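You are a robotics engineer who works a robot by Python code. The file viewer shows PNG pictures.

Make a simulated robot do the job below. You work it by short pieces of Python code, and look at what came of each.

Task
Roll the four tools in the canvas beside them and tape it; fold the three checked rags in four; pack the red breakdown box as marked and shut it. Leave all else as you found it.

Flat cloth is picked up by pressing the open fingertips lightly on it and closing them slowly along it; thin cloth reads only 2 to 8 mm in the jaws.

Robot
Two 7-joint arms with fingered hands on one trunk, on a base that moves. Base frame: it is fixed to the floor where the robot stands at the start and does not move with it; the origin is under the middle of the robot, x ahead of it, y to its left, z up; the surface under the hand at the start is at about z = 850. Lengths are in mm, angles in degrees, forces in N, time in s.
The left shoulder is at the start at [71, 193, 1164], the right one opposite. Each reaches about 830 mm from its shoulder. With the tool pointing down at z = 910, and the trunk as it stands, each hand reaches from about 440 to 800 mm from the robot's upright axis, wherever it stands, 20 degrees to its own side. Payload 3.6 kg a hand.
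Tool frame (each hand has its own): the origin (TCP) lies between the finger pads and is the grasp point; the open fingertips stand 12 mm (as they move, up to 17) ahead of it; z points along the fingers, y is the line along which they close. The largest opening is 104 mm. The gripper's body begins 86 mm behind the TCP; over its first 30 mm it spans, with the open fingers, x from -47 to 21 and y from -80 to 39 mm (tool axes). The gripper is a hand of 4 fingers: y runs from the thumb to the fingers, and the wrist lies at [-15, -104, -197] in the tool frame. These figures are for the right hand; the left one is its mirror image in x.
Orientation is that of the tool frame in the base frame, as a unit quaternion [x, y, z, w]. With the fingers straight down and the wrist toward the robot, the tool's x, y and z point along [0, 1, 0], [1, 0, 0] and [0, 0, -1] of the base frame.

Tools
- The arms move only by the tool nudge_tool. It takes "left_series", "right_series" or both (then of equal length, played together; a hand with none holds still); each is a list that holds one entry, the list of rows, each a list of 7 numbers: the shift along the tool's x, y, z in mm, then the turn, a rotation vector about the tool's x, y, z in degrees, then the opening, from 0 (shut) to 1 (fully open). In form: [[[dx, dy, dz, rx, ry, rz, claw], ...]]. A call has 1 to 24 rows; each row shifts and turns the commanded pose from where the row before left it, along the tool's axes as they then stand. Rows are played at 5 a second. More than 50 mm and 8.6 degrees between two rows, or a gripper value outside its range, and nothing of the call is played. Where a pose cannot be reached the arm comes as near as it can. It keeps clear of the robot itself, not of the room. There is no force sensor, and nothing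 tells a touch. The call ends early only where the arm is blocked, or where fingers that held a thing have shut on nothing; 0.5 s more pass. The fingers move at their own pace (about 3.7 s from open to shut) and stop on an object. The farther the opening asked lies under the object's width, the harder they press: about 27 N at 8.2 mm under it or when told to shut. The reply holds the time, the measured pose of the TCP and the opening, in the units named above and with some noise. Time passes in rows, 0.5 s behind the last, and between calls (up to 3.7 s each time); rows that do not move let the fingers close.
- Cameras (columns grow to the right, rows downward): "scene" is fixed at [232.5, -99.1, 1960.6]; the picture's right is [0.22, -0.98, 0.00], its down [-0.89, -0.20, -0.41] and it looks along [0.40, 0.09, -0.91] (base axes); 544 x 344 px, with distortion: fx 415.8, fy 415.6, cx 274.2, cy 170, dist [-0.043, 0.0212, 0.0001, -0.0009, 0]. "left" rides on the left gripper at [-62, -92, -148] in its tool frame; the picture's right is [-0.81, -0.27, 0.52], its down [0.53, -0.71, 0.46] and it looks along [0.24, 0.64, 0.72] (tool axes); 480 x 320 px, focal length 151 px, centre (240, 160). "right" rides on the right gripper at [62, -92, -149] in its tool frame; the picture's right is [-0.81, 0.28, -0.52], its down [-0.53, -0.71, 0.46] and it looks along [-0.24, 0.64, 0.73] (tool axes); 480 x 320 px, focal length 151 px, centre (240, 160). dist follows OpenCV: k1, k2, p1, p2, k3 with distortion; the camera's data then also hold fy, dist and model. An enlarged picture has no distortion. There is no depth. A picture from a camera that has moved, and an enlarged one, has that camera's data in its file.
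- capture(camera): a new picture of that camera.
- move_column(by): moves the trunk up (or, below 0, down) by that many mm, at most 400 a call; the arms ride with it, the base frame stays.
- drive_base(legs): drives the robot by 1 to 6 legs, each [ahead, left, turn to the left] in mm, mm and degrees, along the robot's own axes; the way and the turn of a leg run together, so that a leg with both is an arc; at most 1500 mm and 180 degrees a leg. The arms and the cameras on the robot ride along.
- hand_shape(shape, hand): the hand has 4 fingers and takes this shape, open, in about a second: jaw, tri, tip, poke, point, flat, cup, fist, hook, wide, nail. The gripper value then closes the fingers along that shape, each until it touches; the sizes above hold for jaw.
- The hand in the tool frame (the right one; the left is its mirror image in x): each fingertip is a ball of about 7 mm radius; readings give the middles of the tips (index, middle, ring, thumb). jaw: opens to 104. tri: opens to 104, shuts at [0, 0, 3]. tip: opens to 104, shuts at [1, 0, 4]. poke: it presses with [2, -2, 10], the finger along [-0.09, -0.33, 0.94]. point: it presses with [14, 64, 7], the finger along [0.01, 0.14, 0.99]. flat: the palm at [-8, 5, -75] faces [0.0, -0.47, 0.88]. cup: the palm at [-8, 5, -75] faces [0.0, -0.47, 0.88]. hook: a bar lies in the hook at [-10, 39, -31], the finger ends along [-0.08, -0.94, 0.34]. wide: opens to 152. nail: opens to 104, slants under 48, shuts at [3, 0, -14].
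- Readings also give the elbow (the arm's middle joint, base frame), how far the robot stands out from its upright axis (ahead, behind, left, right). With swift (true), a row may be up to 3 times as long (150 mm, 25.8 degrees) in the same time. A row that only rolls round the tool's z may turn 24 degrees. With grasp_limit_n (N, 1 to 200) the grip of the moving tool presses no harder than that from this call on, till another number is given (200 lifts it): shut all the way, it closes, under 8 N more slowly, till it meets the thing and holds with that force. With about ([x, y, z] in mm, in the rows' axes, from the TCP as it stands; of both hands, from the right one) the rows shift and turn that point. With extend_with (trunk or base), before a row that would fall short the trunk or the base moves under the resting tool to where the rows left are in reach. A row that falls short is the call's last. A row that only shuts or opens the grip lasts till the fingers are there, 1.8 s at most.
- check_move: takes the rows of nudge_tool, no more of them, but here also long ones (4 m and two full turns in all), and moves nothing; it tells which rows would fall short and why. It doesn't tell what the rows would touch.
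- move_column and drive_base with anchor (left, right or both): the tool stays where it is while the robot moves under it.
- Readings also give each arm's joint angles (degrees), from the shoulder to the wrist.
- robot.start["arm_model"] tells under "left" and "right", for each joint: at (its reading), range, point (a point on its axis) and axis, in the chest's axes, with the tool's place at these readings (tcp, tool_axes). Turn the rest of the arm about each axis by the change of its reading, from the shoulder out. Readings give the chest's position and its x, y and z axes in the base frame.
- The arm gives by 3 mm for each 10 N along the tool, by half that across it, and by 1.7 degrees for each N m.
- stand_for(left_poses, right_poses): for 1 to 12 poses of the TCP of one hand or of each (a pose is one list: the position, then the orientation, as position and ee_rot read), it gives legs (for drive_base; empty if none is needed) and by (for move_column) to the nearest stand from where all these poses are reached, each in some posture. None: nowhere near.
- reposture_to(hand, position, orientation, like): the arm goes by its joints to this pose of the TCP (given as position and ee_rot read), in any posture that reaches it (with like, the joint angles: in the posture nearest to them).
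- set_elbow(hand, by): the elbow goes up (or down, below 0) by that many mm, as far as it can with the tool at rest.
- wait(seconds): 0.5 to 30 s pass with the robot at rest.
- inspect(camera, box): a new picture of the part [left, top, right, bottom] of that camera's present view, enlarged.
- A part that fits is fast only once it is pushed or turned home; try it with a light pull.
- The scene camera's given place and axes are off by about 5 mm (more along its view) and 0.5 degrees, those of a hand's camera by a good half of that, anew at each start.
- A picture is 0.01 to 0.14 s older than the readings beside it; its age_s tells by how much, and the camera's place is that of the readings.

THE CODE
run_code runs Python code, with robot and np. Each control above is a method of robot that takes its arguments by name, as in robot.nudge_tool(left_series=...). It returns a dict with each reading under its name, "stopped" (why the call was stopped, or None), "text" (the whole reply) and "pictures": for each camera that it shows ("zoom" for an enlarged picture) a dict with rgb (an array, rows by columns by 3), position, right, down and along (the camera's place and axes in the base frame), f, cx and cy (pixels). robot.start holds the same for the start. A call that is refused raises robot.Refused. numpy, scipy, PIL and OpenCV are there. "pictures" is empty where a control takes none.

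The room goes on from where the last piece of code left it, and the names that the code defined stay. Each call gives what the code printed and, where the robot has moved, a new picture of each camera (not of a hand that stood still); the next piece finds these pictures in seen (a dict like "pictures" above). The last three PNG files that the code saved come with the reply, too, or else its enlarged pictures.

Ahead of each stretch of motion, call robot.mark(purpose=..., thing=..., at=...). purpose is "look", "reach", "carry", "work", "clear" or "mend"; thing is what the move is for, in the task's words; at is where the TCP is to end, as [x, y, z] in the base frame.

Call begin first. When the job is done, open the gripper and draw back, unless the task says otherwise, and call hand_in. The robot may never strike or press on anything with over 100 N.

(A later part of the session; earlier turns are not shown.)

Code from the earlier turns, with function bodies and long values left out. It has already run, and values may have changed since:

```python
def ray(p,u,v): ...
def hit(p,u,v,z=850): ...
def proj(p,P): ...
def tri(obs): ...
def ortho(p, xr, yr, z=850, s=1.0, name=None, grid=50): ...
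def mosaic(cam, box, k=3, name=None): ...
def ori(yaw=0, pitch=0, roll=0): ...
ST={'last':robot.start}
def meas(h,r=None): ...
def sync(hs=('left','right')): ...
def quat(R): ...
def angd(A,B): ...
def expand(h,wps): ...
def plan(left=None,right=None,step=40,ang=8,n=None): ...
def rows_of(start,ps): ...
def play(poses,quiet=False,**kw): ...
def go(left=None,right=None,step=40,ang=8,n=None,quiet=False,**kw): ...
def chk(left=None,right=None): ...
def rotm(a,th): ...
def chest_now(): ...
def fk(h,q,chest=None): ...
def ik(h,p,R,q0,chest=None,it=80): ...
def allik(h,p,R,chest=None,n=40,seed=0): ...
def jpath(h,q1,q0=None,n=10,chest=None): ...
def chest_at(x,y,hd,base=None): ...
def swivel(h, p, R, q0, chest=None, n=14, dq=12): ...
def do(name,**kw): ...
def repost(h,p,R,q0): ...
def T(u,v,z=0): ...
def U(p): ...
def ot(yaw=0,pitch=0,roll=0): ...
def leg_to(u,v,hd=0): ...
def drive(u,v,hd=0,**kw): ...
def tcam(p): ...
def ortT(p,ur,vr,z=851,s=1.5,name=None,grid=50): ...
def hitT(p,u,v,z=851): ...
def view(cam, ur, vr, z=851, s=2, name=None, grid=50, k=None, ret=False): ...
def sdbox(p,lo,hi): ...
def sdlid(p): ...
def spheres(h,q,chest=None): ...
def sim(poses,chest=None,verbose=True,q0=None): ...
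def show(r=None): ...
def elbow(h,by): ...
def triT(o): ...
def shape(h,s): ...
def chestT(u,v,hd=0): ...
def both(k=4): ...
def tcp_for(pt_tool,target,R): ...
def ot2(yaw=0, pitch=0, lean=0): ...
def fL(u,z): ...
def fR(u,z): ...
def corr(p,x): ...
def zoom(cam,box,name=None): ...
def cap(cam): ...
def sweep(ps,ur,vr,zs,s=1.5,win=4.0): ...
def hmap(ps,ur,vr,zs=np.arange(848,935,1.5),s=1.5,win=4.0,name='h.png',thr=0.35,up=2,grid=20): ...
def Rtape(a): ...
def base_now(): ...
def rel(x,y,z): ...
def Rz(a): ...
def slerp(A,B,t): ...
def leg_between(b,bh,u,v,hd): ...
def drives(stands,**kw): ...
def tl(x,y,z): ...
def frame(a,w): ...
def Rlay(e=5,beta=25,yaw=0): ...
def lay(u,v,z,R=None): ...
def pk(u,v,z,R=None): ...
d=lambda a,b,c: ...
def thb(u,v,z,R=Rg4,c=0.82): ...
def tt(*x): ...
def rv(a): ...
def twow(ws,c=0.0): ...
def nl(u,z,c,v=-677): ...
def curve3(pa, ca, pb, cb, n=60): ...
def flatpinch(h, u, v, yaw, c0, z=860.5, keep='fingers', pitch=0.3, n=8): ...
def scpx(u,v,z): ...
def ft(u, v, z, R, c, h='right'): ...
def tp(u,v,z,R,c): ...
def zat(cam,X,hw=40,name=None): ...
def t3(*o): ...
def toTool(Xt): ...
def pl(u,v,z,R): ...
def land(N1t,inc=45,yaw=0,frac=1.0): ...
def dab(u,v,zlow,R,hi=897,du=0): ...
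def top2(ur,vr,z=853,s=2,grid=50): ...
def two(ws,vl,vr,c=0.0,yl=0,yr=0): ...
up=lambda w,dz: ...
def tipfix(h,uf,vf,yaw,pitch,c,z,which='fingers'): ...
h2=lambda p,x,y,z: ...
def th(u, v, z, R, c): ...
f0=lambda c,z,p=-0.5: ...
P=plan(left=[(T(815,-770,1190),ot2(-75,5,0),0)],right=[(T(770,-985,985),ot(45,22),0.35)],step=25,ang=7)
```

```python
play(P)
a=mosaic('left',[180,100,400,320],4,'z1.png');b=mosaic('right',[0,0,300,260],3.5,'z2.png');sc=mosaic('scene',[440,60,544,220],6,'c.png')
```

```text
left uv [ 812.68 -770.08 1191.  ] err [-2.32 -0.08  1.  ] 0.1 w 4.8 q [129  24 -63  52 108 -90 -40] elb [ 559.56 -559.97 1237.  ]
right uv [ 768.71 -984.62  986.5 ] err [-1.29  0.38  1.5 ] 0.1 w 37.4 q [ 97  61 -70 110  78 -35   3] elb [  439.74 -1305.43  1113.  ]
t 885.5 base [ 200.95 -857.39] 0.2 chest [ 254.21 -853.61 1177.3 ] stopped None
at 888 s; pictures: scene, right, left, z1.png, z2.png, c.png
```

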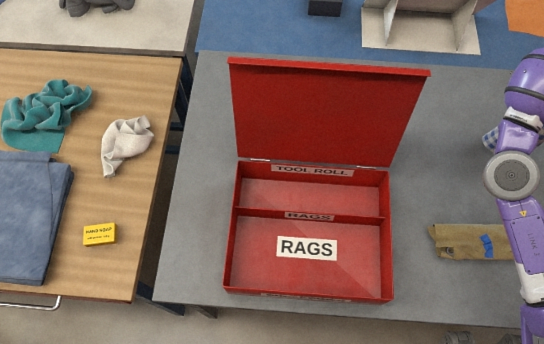

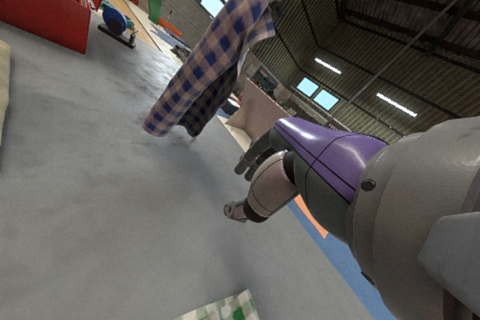

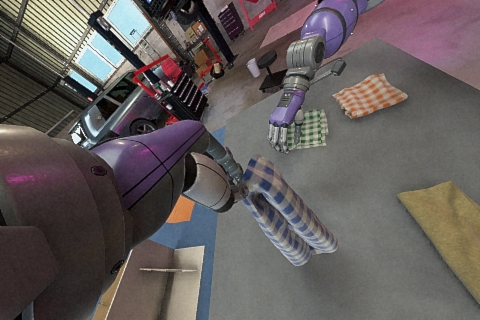

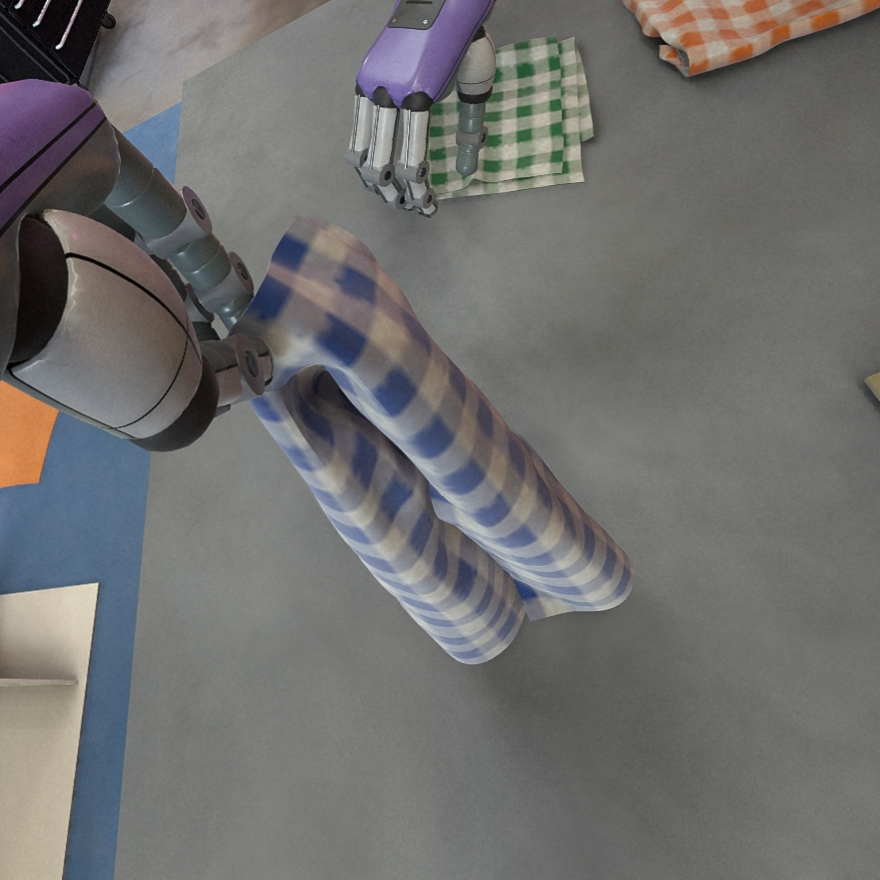

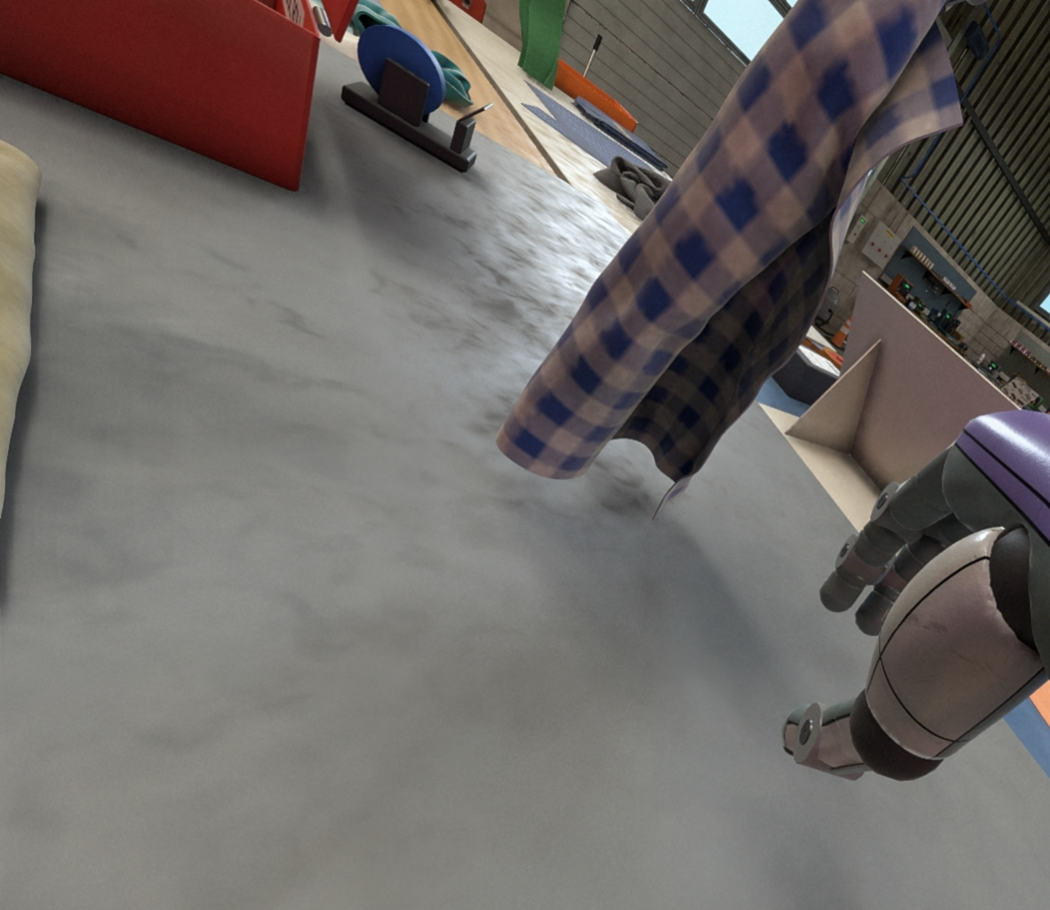

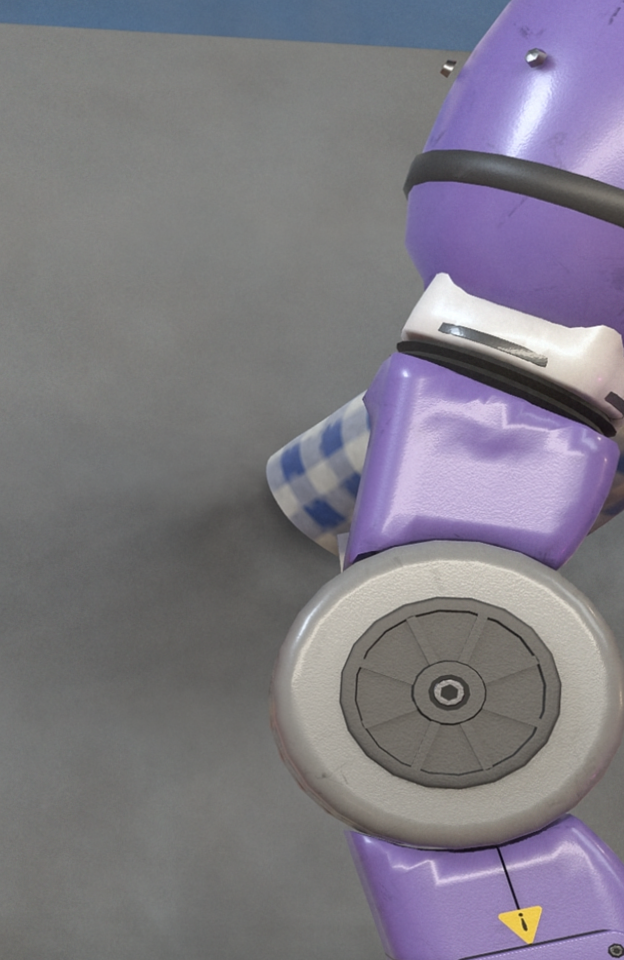

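```python
print(U(b['position']))
for zz in (855,865,875,885,895): print(zz,hitT(b,653,520,zz).round(0),hitT(b,676,482,zz+20).round(0),hitT(b,560,478,zz+15).round(0))
zA=zat('right',T(*hitT(b,675,480,890)),24,'z2.png')
print(triT([(a,610,608),(b,540,476)]))
```

```text
[  626.84 -1040.59  1087.41]
855 [ 852. -770.  855.] [ 873. -746.  875.] [ 783. -755.  870.]
865 [ 842. -782.  865.] [ 861. -759.  885.] [ 776. -768.  880.]
875 [ 832. -794.  875.] [ 850. -773.  895.] [ 769. -781.  890.]
885 [ 823. -805.  885.] [ 838. -787.  905.] [ 762. -795.  900.]
895 [ 813. -817.  895.] [ 826. -801.  915.] [ 755. -808.  910.]
(array([ 771.33, -737.3 ,  857.12]), array([8.2, 8.2]))
at 888 s; pictures: z2.png
```

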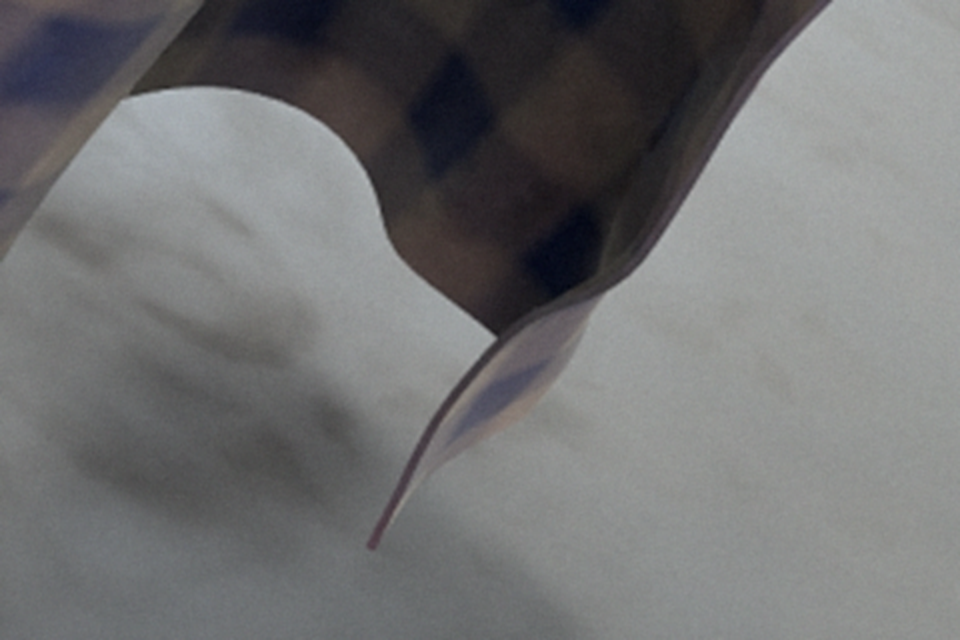

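```python
robot.mark(purpose='reach',thing='blue checked rag',at=T(845,-778,895).tolist())
Rg=ot2(-32,0,38)
P=plan(right=[(T(790,-870,915),Rg,0.32)],step=25,ang=8);sim(P)
P_=plan(right=[(T(790,-870,915),Rg,0.32),(T(850,-772,885),Rg,0.32)]);sim(P_)
```

```text
right rows 11 fail None {'box': (448, 'cam', 10), 'lid': (436, 'cam', 10), 'table': (75, 'palm', 10)} q [ 75.25  27.99 -57.56 110.    14.25 -79.32 107.4 ] elb [  493.4  -1170.48   983.9 ]
arm-arm 194 10
right rows 14 fail None {'box': (352, 'cam', 13), 'lid': (340, 'cam', 13), 'table': (45, 'palm', 13)} q [ 80.82   8.45 -62.07  82.23   8.66 -70.88 107.88] elb [  528.95 -1066.04   989.24]
arm-arm 177 12
at 888 s; pictures: none, as the robot has not moved
```

```python
play(P)
b2=mosaic('right',[60,40,280,260],4,'z2.png')
zB=zat('right',T(845,-778,885),40,'z1.png')
```

```text
left uv [ 812.87 -770.21 1190.9 ] err [-2.13 -0.21  0.9 ] 0.2 w 4.8 q [129  24 -63  52 108 -90 -40] elb [ 559.56 -559.97 1237.  ]
right uv [ 788.56 -870.1   915.5 ] err [-1.44 -0.1   0.5 ] 0.3 w 33.8 q [ 75  28 -57 110  14 -80 107] elb [  492.46 -1170.8    982.  ]
t 890.4 base [ 200.93 -857.49] 0.2 chest [ 254.3  -853.73 1177.1 ] stopped None
at 890 s; pictures: scene, right, z2.png, z1.png
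```

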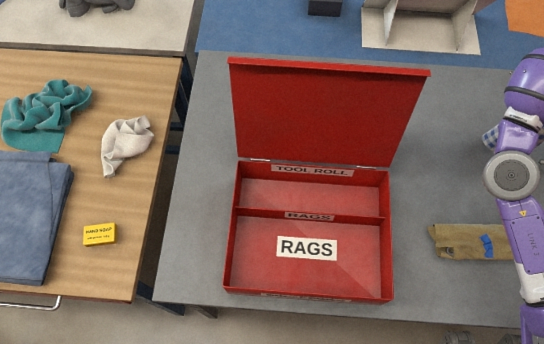

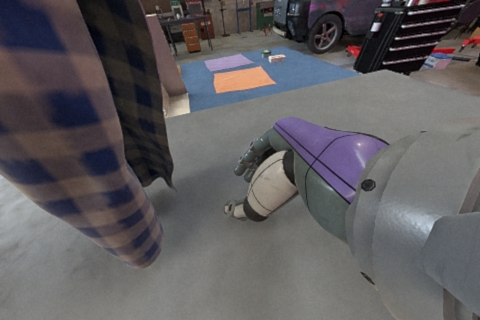

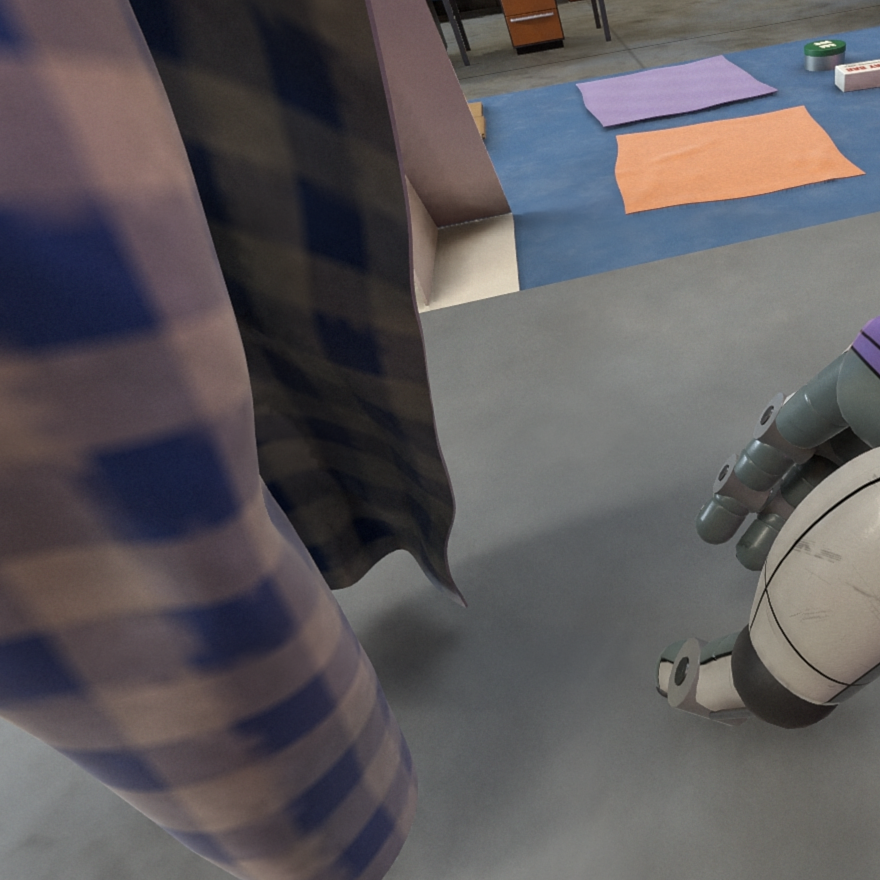

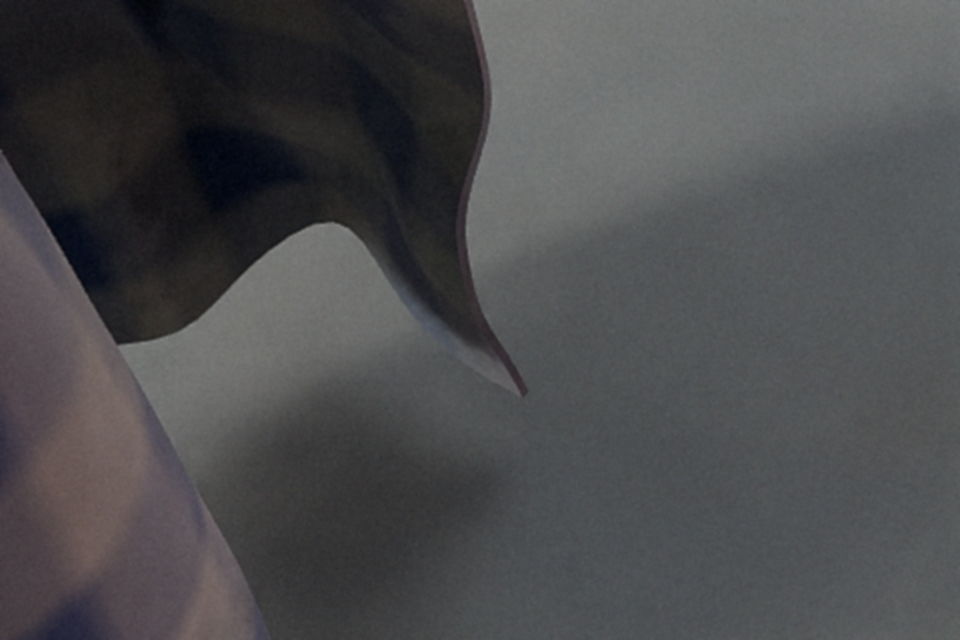

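```python
print(t3((zA,372,548),(zB,524,396)),U(zB['position']))
hh=lambda L:[(x/2-0.25,y/2-0.25) for x,y in L]
curve3(zB,hh([(500,352),(470,290),(462,230),(486,110)]),zA,hh([(372,548),(400,490),(440,415),(490,345),(540,312),(600,288),(640,255),(700,165),(760,75),(830,0)]))
curve3(zB,hh([(470,365),(430,330),(390,280),(335,223)]),zA,hh([(372,548),(400,510),(425,480),(480,440),(530,408),(570,360),(600,300)]))
```

```text
(array([ 849.36, -773.81,  862.88]), array([2.8, 2.8])) [ 688.51 -856.89 1070.3 ]
(249.75, 175.75) (0.0, array([ 838.5, -781.9,  890.7]), array([220., 208.]))
(234.75, 144.75) (0.2, array([ 838.5, -783.3,  903. ]), array([244., 174.]))
(230.75, 114.75) (0.0, array([ 840.5, -785.8,  911.3]), array([271., 155.]))
(242.75, 54.75) (0.2, array([ 840. , -795.7,  928.9]), array([321., 125.]))
(234.75, 182.25) (0.2, array([ 852.1, -770.7,  873.4]), array([219., 235.]))
(214.75, 164.75) (0.2, array([ 859.3, -765.4,  874.1]), array([237., 222.]))
(194.75, 139.75) (0.2, array([ 867.5, -760.9,  877.2]), array([261., 206.]))
(167.25, 111.25) (0.0, array([ 872.9, -756.9,  885.4]), array([287., 176.]))
at 890 s; pictures: none, as the robot has not moved
```

```python
for zz in (875,890,910,940):
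    print(zz,'view2',[hitT(b2,x,y,zz)[:2].round(0).tolist() for x,y in ((400,860),(415,790),(380,680),(330,590))],'view1',[hitT(b,x,y,zz)[:2].round(0).tolist() for x,y in ((497,445),(560,478),(620,430),(690,340))])
for yw,pt,ln in ((-25,-18,40),(-30,-15,35),(-20,-10,45)):
    Rg=ot2(yw,pt,ln);print(yw,pt,ln,'bulk',U(T(850,-772,887)+Rg@np.array([0,-50,-50])).round(0),'cam',U(T(850,-772,887)+Rg@np.array([62,-92,-149])).round(0))
    sim(plan(right=[(T(815,-815,895),Rg,0.3),(T(850,-772,887),Rg,0.3)]))
```

```text
875 view2 [[758.0, -761.0], [777.0, -764.0], [820.0, -748.0], [869.0, -724.0]] view1 [[749.0, -738.0], [780.0, -762.0], [847.0, -688.0], [1038.0, -432.0]]
890 view2 [[753.0, -768.0], [770.0, -771.0], [810.0, -757.0], [855.0, -734.0]] view1 [[741.0, -759.0], [769.0, -781.0], [832.0, -713.0], [1009.0, -475.0]]
910 view2 [[745.0, -778.0], [761.0, -780.0], [796.0, -768.0], [836.0, -748.0]] view1 [[729.0, -788.0], [755.0, -808.0], [811.0, -746.0], [970.0, -532.0]]
940 view2 [[735.0, -793.0], [747.0, -795.0], [776.0, -785.0], [808.0, -768.0]] view1 [[712.0, -831.0], [733.0, -847.0], [780.0, -796.0], [912.0, -618.0]]
-25 -18 40 bulk [ 804. -786.  939.] cam [ 793. -799. 1062.]
right rows 5 fail None {'box': (403, 'cam', 4), 'lid': (385, 'cam', 4), 'table': (39, 'palm', 4)} q [ 83.85   9.83 -55.29  74.77  34.38 -66.18  95.07] elb [  538.98 -1075.41  1005.73]
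arm-arm 146 4
-30 -15 35 bulk [ 803. -778.  940.] cam [ 791. -778. 1063.]
right rows 4 fail None {'box': (383, 'cam', 3), 'lid': (364, 'cam', 3), 'table': (44, 'palm', 3)} q [ 85.09   7.29 -56.83  74.57  28.29 -72.33  99.03] elb [  542.92 -1061.15  1010.39]
arm-arm 144 3
-20 -10 45 bulk [ 797. -790.  931.] cam [ 768. -808. 1050.]
right rows 5 fail None {'box': (404, 'cam', 4), 'lid': (390, 'cam', 4), 'table': (38, 'palm', 4)} q [ 80.81  13.61 -57.37  79.98  29.44 -56.93  94.84] elb [  527.53 -1095.37   992.62]
arm-arm 165 4
at 890 s; pictures: none, as the robot has not moved
```

```python
Rg=ot2(-20,-10,44)
P=plan(right=[(T(824,-818,893),Rg,0.32),(T(849,-773,888),Rg,0.32)],step=[22,11]);sim(P);play(P)
zB=zat('right',T(845,-778,885),45,'z1.png')
```

```text
right rows 8 fail None {'box': (402, 'cam', 7), 'lid': (389, 'cam', 7), 'table': (40, 'palm', 7)} q [ 81.27  13.61 -57.55  80.21  29.74 -58.13  94.46] elb [  528.87 -1095.3    994.58]
arm-arm 163 7
left uv [ 812.75 -770.3  1190.9 ] err [-2.25 -0.3   0.9 ] 0.2 w 4.8 q [129  24 -63  52 108 -90 -40] elb [ 559.56 -559.97 1237.  ]
right uv [ 847.89 -772.68  889.1 ] err [-1.11  0.32  1.1 ] 0.2 w 33.8 q [ 81  14 -57  81  30 -58  94] elb [  529.14 -1095.44   994.  ]
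t 892.5 base [ 200.93 -857.49] 0.2 chest [ 254.38 -853.84 1176.2 ] stopped None
at 892 s; pictures: scene, right, z1.png
```

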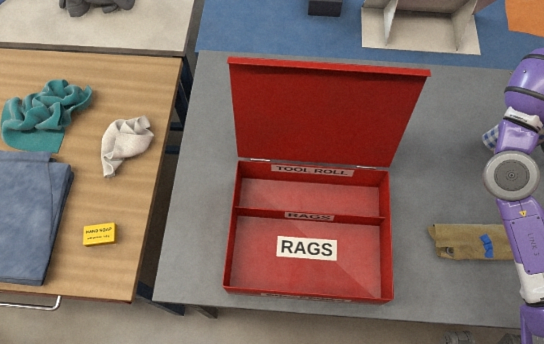

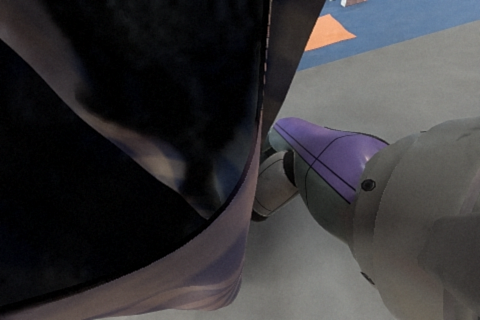

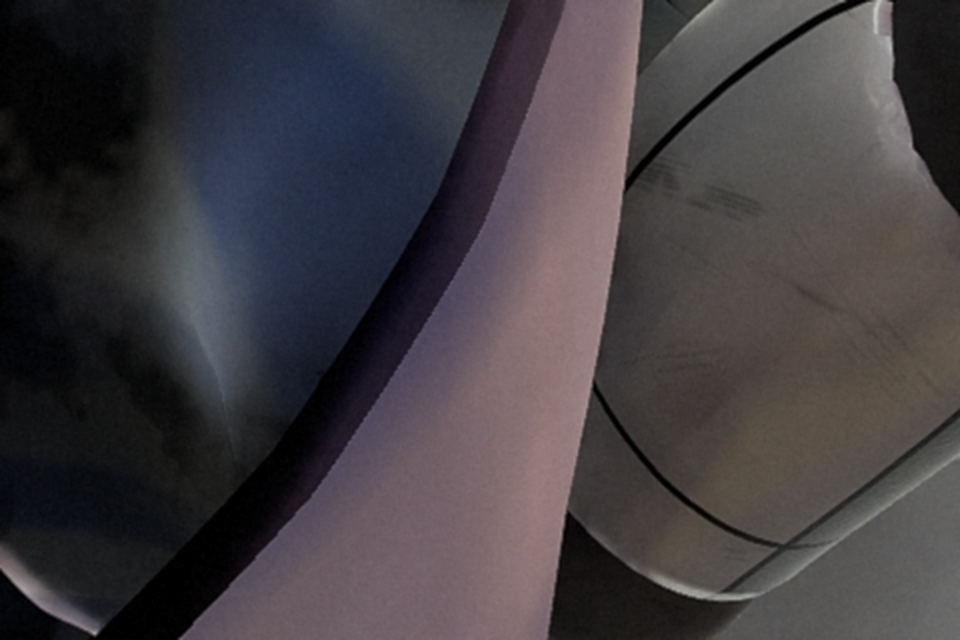

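```python
a2=mosaic('left',[180,100,400,320],4,'z1.png')
```

```text
at 892 s; pictures: z1.png
```

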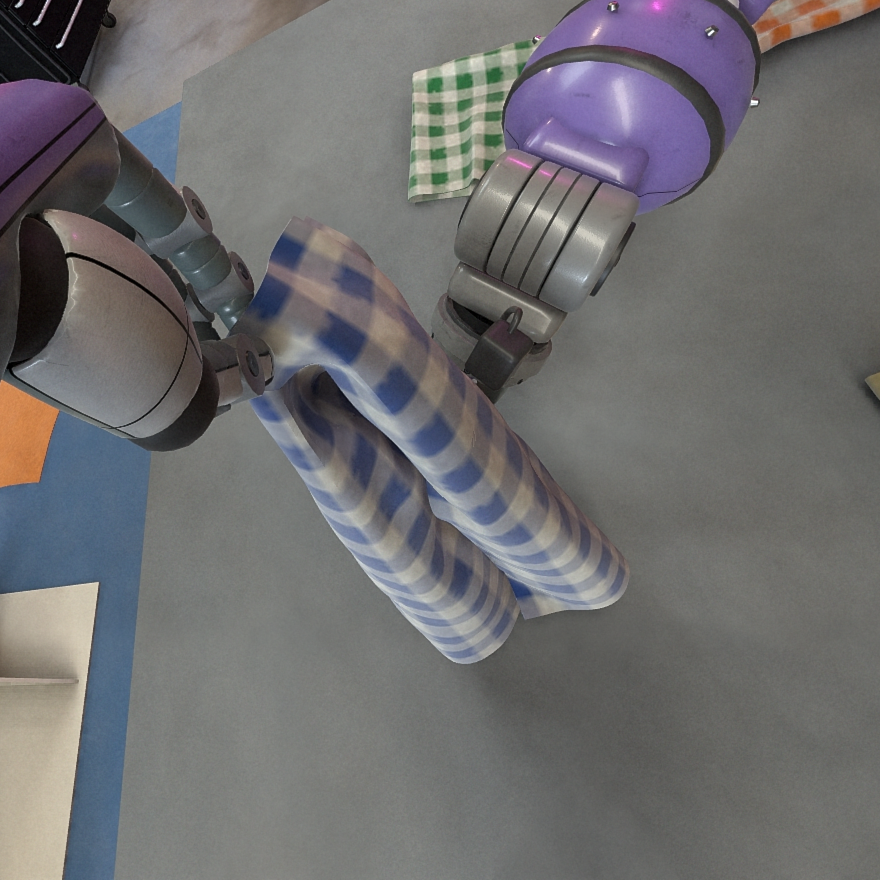

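```python
P=plan(right=[(T(849,-773,888),Rg,0.0),(T(849,-773,888),Rg,0.0)],n=[5,3]);play(P,grasp_limit_n=18)
print(ST['last']['right_fingertips'])
robot.mark(purpose='work',thing='blue checked rag',at=T(830,-900,965).tolist())
P=plan(right=[(T(840,-840,915),ot2(-15,-5,30),0.0),(T(825,-915,975),ot2(-5,3,12),0.0)],step=22);sim(P);play(P)
b2=mosaic('right',[40,0,300,300],3,'z2.png');a2=mosaic('left',[180,60,400,300],4,'z1.png')
```

```text
left uv [ 812.77 -770.2  1190.9 ] err [-2.23 -0.2   0.9 ] 0.2 w 4.8 q [129  24 -63  52 108 -90 -40] elb [ 559.56 -559.97 1237.  ]
right uv [ 847.48 -772.72  888.9 ] err [-1.52  0.28  0.9 ] 0.2 w 3.8 q [ 81  14 -57  81  30 -59  94] elb [  529.14 -1095.44   993.  ]
t 895.5 base [ 200.93 -857.49] 0.2 chest [ 254.38 -853.84 1176.2 ] stopped None
[[5.7, 9.4, 3.3], [-11.3, 7.4, 3.0], [-26.5, 4.2, 0.4], [1.0, -6.1, 1.6]]
right rows 9 fail None {'box': (412, 'cam', 0), 'lid': (397, 'cam', 0), 'table': (50, 'palm', 0)} q [ 97.34  30.83 -62.36  96.81  42.54 -79.68  65.75] elb [  540.13 -1183.63  1079.03]
arm-arm 136 6
left uv [ 812.85 -770.31 1190.6 ] err [-2.15 -0.31  0.6 ] 0.2 w 4.8 q [129  24 -63  52 108 -90 -40] elb [ 559.56 -559.97 1237.  ]
right uv [ 823.46 -914.82  976.1 ] err [-1.54  0.18  1.1 ] 0.2 w 3.6 q [ 98  31 -63  97  43 -79  66] elb [  539.86 -1185.05  1081.  ]
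t 898.0 base [ 200.93 -857.49] 0.2 chest [ 254.18 -853.81 1177.3 ] stopped None
at 899 s; pictures: scene, right, z2.png, z1.png
```

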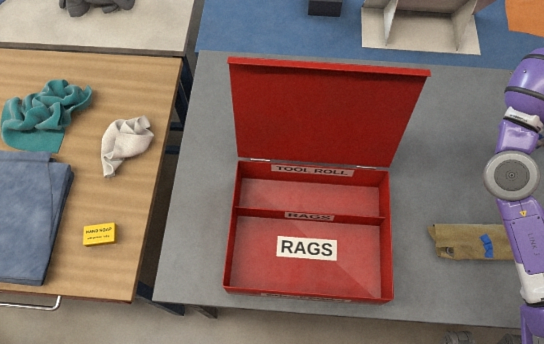

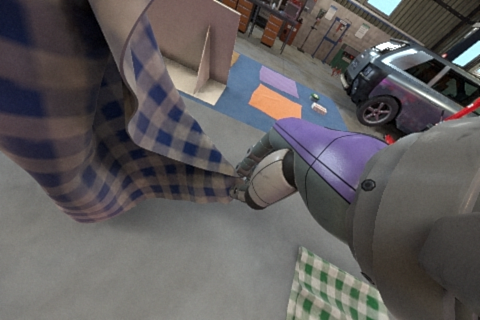

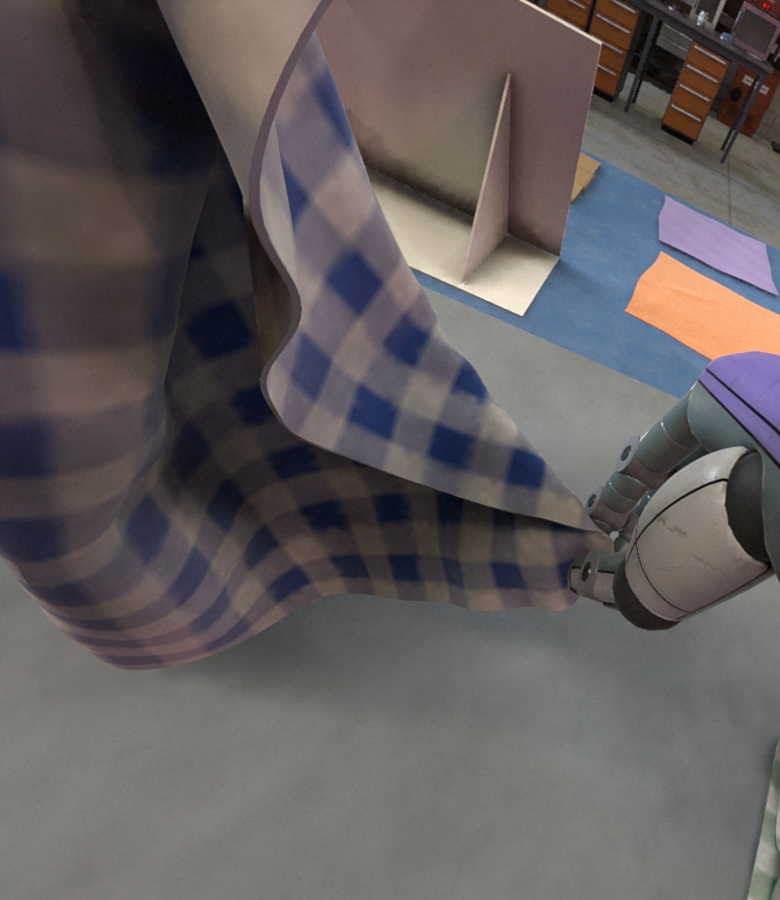

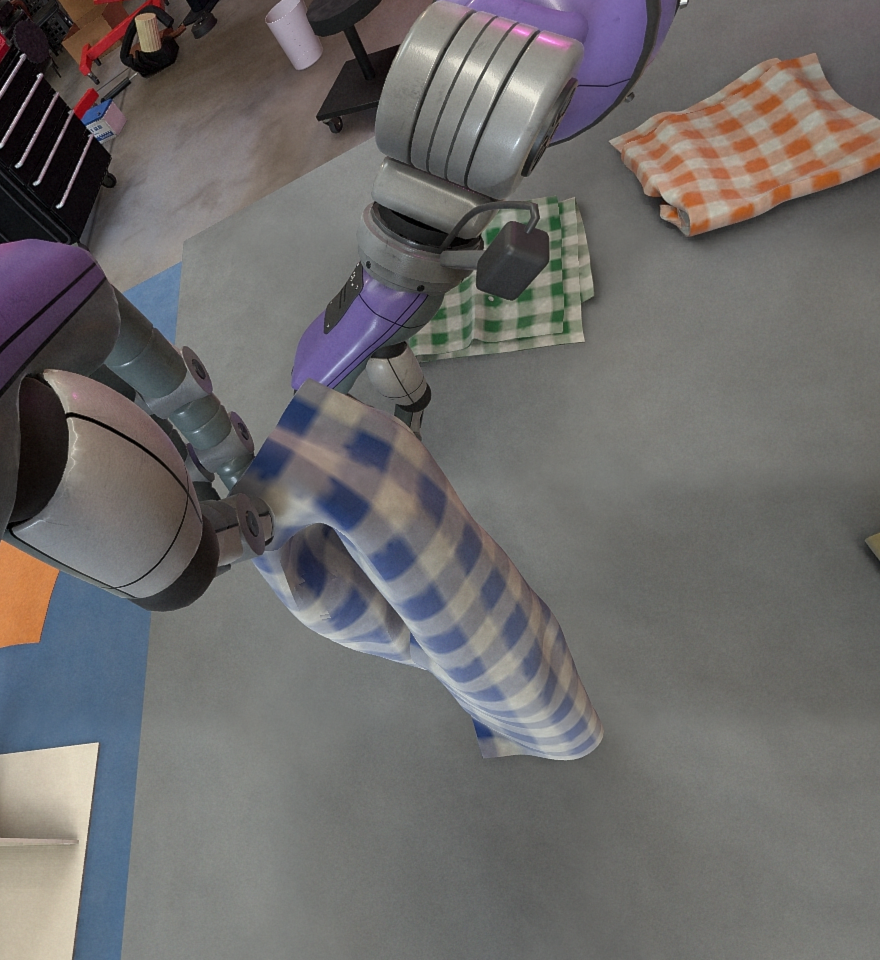

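```python
robot.mark(purpose='work',thing='blue checked rag',at=T(825,-890,1178).tolist())
P=plan(left=[(T(813,-715,1090),ot2(-45,3,0),0),(T(815,-715,965),ot2(-15,0,0),0)],right=[(T(825,-960,1080),ot2(0,10,4),0),(T(825,-890,1178),ot2(0,16,0),0)],step=24,ang=7);sim(P);play(P,True)
P=plan(left=[(T(815,-715,965),ot2(-15,0,0),0.35),(T(815,-715,965),ot2(-15,0,0),0.35),(T(790,-690,975),ot2(-15,0,0),0.35)],n=[3,3,2]);play(P)
a=mosaic('left',[220,0,480,260],3.5,'z1.png');b=mosaic('right',[60,120,300,320],4,'z2.png');sc=mosaic('scene',[440,60,544,220],6,'c.png')
```

```text
left rows 11 fail None {'box': (131, 'elbow', 10), 'lid': (126, 'forearm', 4), 'table': (147, 'palm', 10)} q [111.11  43.46 -81.11  95.57  62.08 -65.15  40.72] elb [ 516.1  -467.07 1142.09]
right rows 11 fail None {'box': (495, 'cam', 0), 'lid': (408, 'cam', 10), 'table': (176, 'palm', 0)} q [121.11  21.68 -61.86  93.14  44.59 -95.37  57.39] elb [  570.69 -1137.18  1197.05]
arm-arm 129 7
left uv [ 788.31 -689.84  976.4 ] err [-1.69  0.16  1.4 ] 0.5 w 35.3 q [112  50 -81 103  63 -66  42] elb [ 491.96 -438.5  1148.  ]
right uv [ 823.2  -889.09 1178.5 ] err [-1.8   0.91  0.5 ] 0.4 w 3.6 q [121  22 -62  93  45 -95  57] elb [  570.38 -1137.08  1196.  ]
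t 905.0 base [ 200.84 -857.47] 0.2 chest [ 254.02 -853.58 1176.7 ] stopped None
at 906 s; pictures: scene, right, left, z1.png, z2.png, c.png
```

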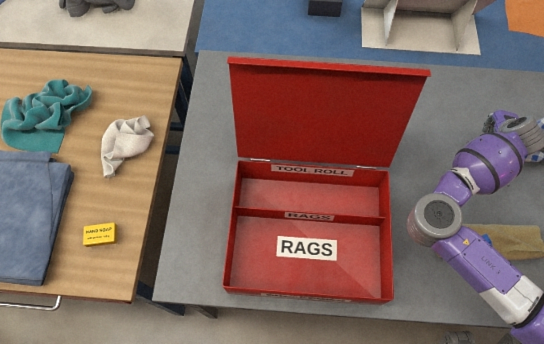

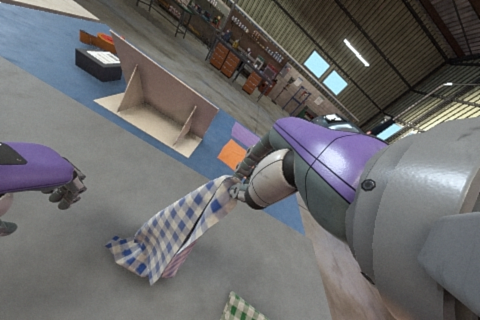

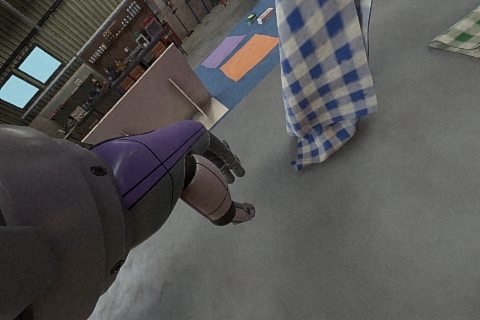

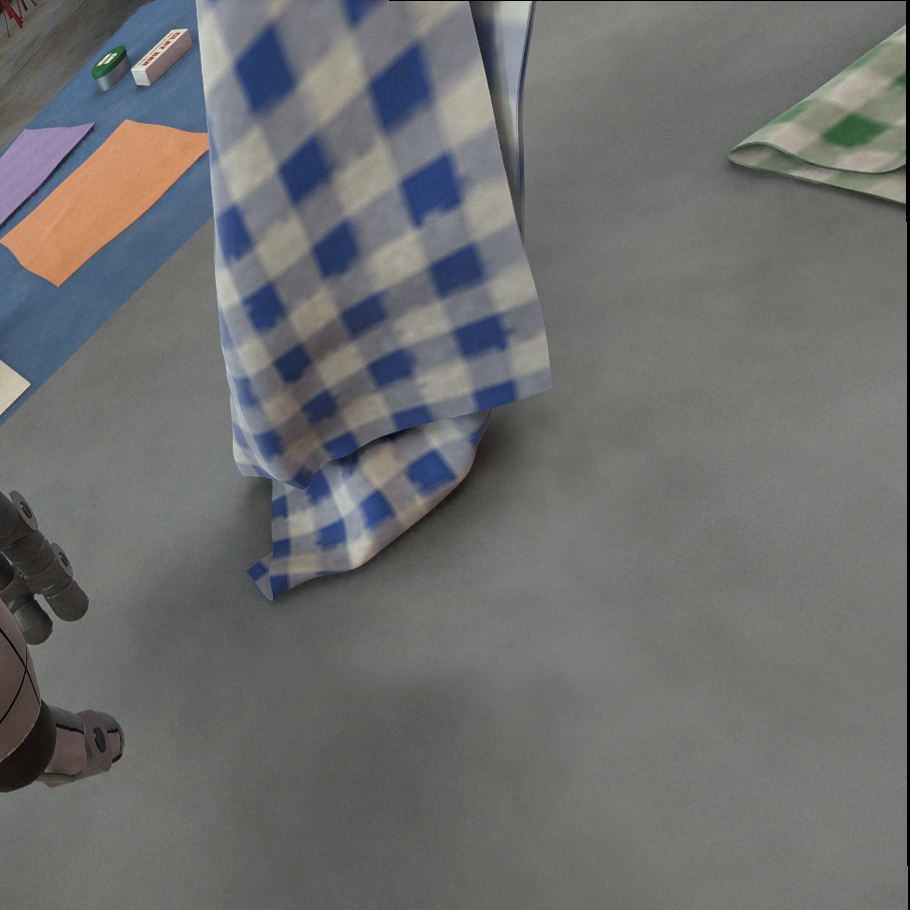

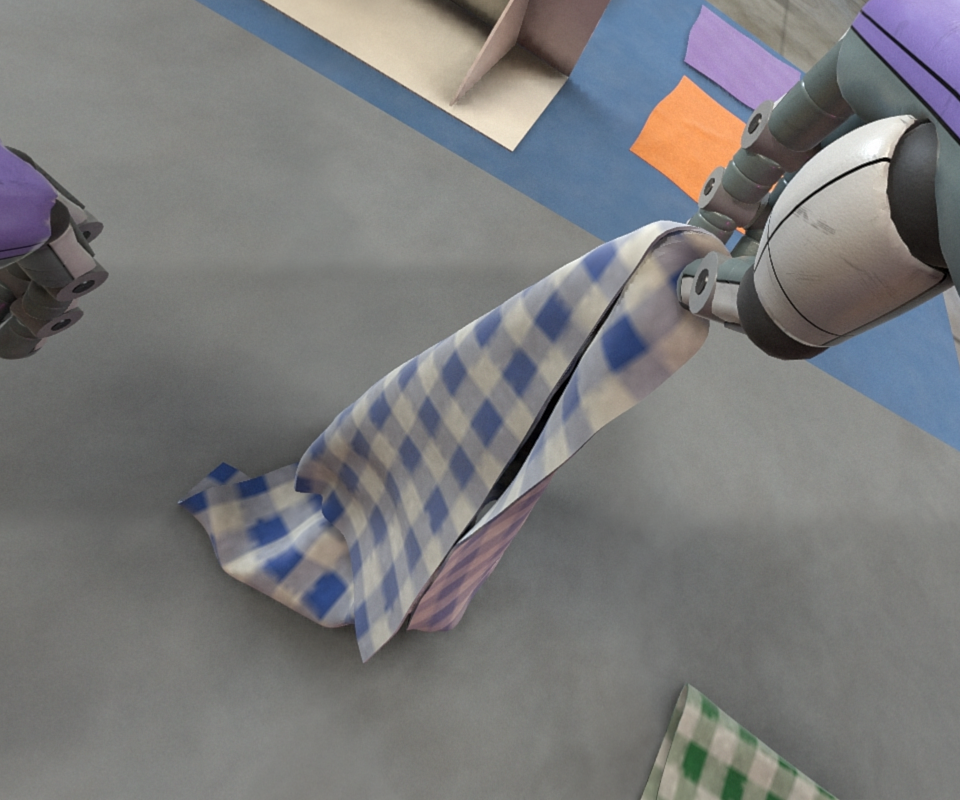

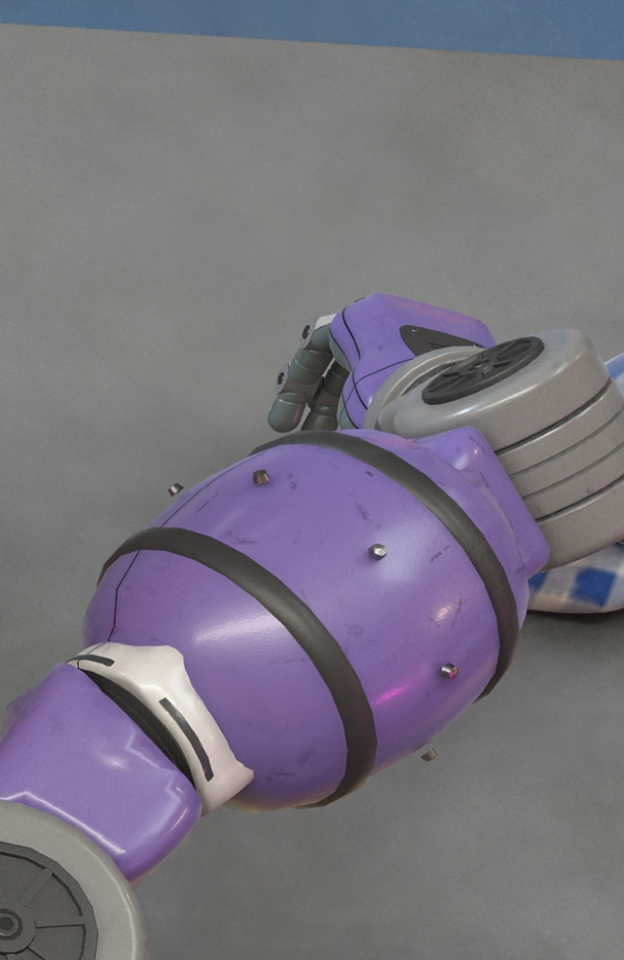

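```python
zl=zat('left',T(770,-900,895),35,'z1.png');zr=zat('right',T(770,-900,895),25,'z2.png')
print(triT([(a,552,388),(b,364,662)]))
```

```text
(array([ 768.37, -883.22,  923.44]), array([0.3, 0.3]))
at 906 s; pictures: z1.png, z2.png
```

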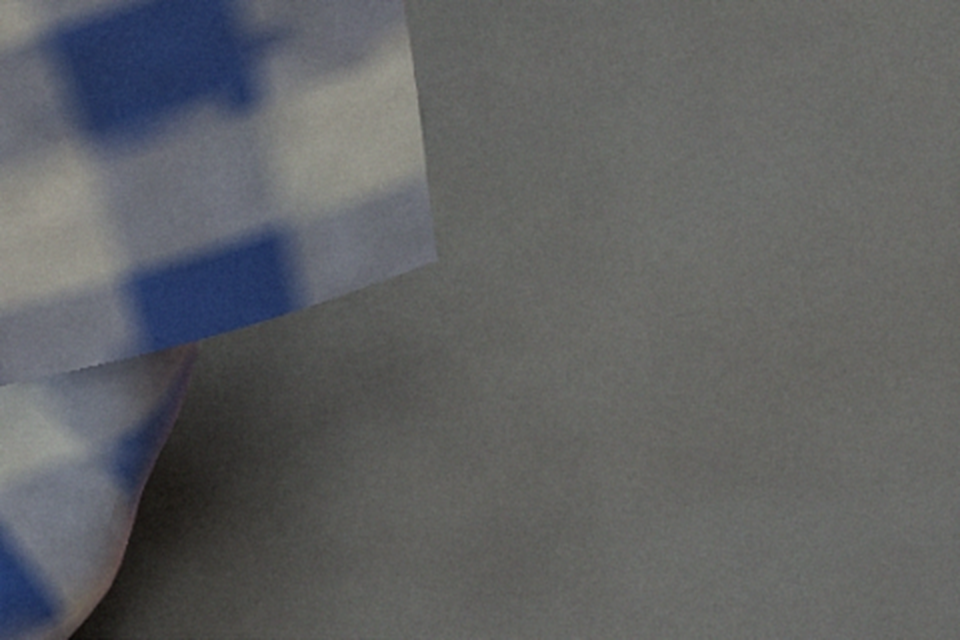

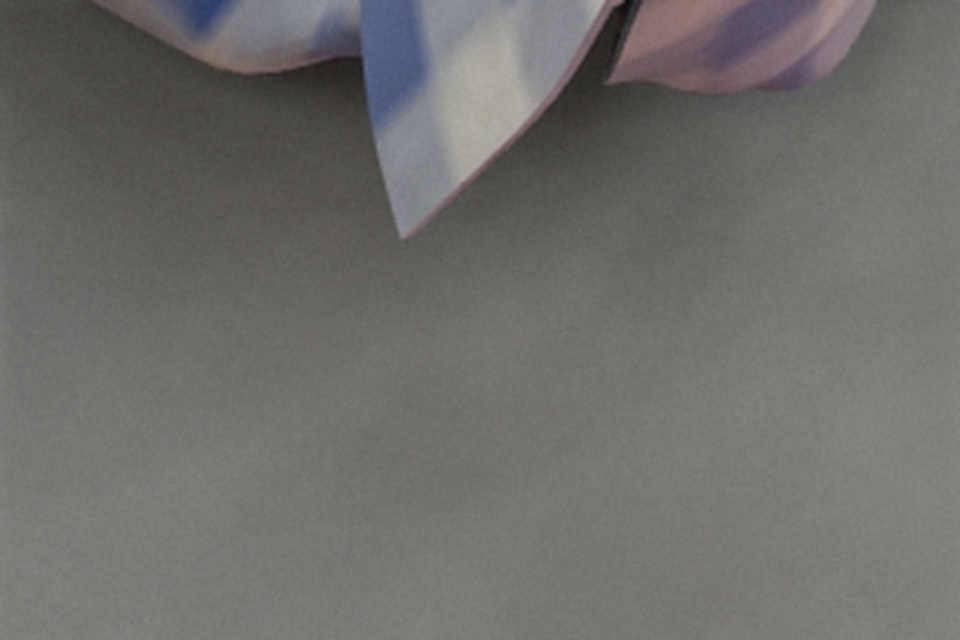

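```python
for nm,pa,pb in (('hem sq1',(495,394),(361,622)),('sq row2',(478,335),(390,582)),('sq row3',(456,268),(412,551)),('sq row4',(432,187),(436,515)),('hem sq2',(410,417),(358,578)),('col2 row2',(388,367),(378,545)),('edge white',(535,355),(376,637))):
    print(nm,triT([(a,*pa),(b,*pb)]))
for zz in (865,880,895,910): print(zz,hitT(b,408,629,zz).round(0))
print(U(a['position']),U(b['position']))
```

```text
hem sq1 (array([ 780.96, -873.74,  923.91]), array([0.2, 0.2]))
sq row2 (array([ 790.02, -874.25,  949.81]), array([0.8, 0.8]))
sq row3 (array([ 795.67, -872.51,  978.02]), array([0.3, 0.3]))
sq row4 (array([ 801.23, -870.56, 1006.56]), array([0.7, 0.7]))
hem sq2 (array([ 802.57, -862.29,  910.58]), array([4.4, 4.4]))
col2 row2 (array([ 808.57, -860.14,  940.21]), array([4.5, 4.5]))
edge white (array([ 773.93, -880.66,  939.99]), array([0.2, 0.2]))
865 [ 798. -905.  865.]
880 [ 795. -903.  880.]
895 [ 791. -900.  895.]
910 [ 787. -897.  910.]
[ 682.46 -726.56 1123.74] [ 694.87 -828.97 1294.19]
at 906 s; pictures: none, as the robot has not moved
```

```python
Rg=ot2(-55,0,42)
def fy(p,R,c,off):  # TCP so that the cloth at p lies 'off' from the fingertip centres
    return (np.array(p)-R@np.array([0,7.5+52*c-off,0]),R,c)
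pp=T(782.7,-875,938)
Wg=[(T(725,-790,965),ot2(-40,0,20),0.3),fy(pp-d(0.839*45,0.545*45,0),Rg,0.3,12),fy(pp,Rg,0.3,12)]
P=plan(left=Wg,step=[28,25,10],ang=8);sim(P)
```

```text
left rows 15 fail None {'box': (130, 'elbow', 0), 'lid': (150, 'forearm', 0), 'table': (112, 'palm', 9)} q [114.34  22.41 -99.08 107.9   28.82 -70.92  30.79] elb [ 569.59 -568.13 1142.47]
arm-arm 111 3
at 906 s; pictures: none, as the robot has not moved
```

```python
robot.mark(purpose='reach',thing='blue checked rag',at=pp.tolist())
play(P)
zl=zat('left',pp,45,'z1.png');zr=zat('right',pp,25,'z2.png')
```

```text
left uv [ 774.09 -866.09  938.6 ] err [-2.24 -0.18  0.6 ] 0.2 w 31.7 q [ 116   22 -100  108   29  -71   32] elb [ 571.36 -568.83 1147.  ]
right uv [ 823.64 -889.57 1178.  ] err [-1.36  0.43  0.  ] 0.4 w 3.6 q [121  22 -62  93  45 -96  57] elb [  571.37 -1137.23  1196.  ]
t 909.3 base [ 200.93 -857.49] 0.2 chest [ 254.59 -853.77 1175.6 ] stopped None
at 910 s; pictures: scene, left, z1.png, z2.png
```

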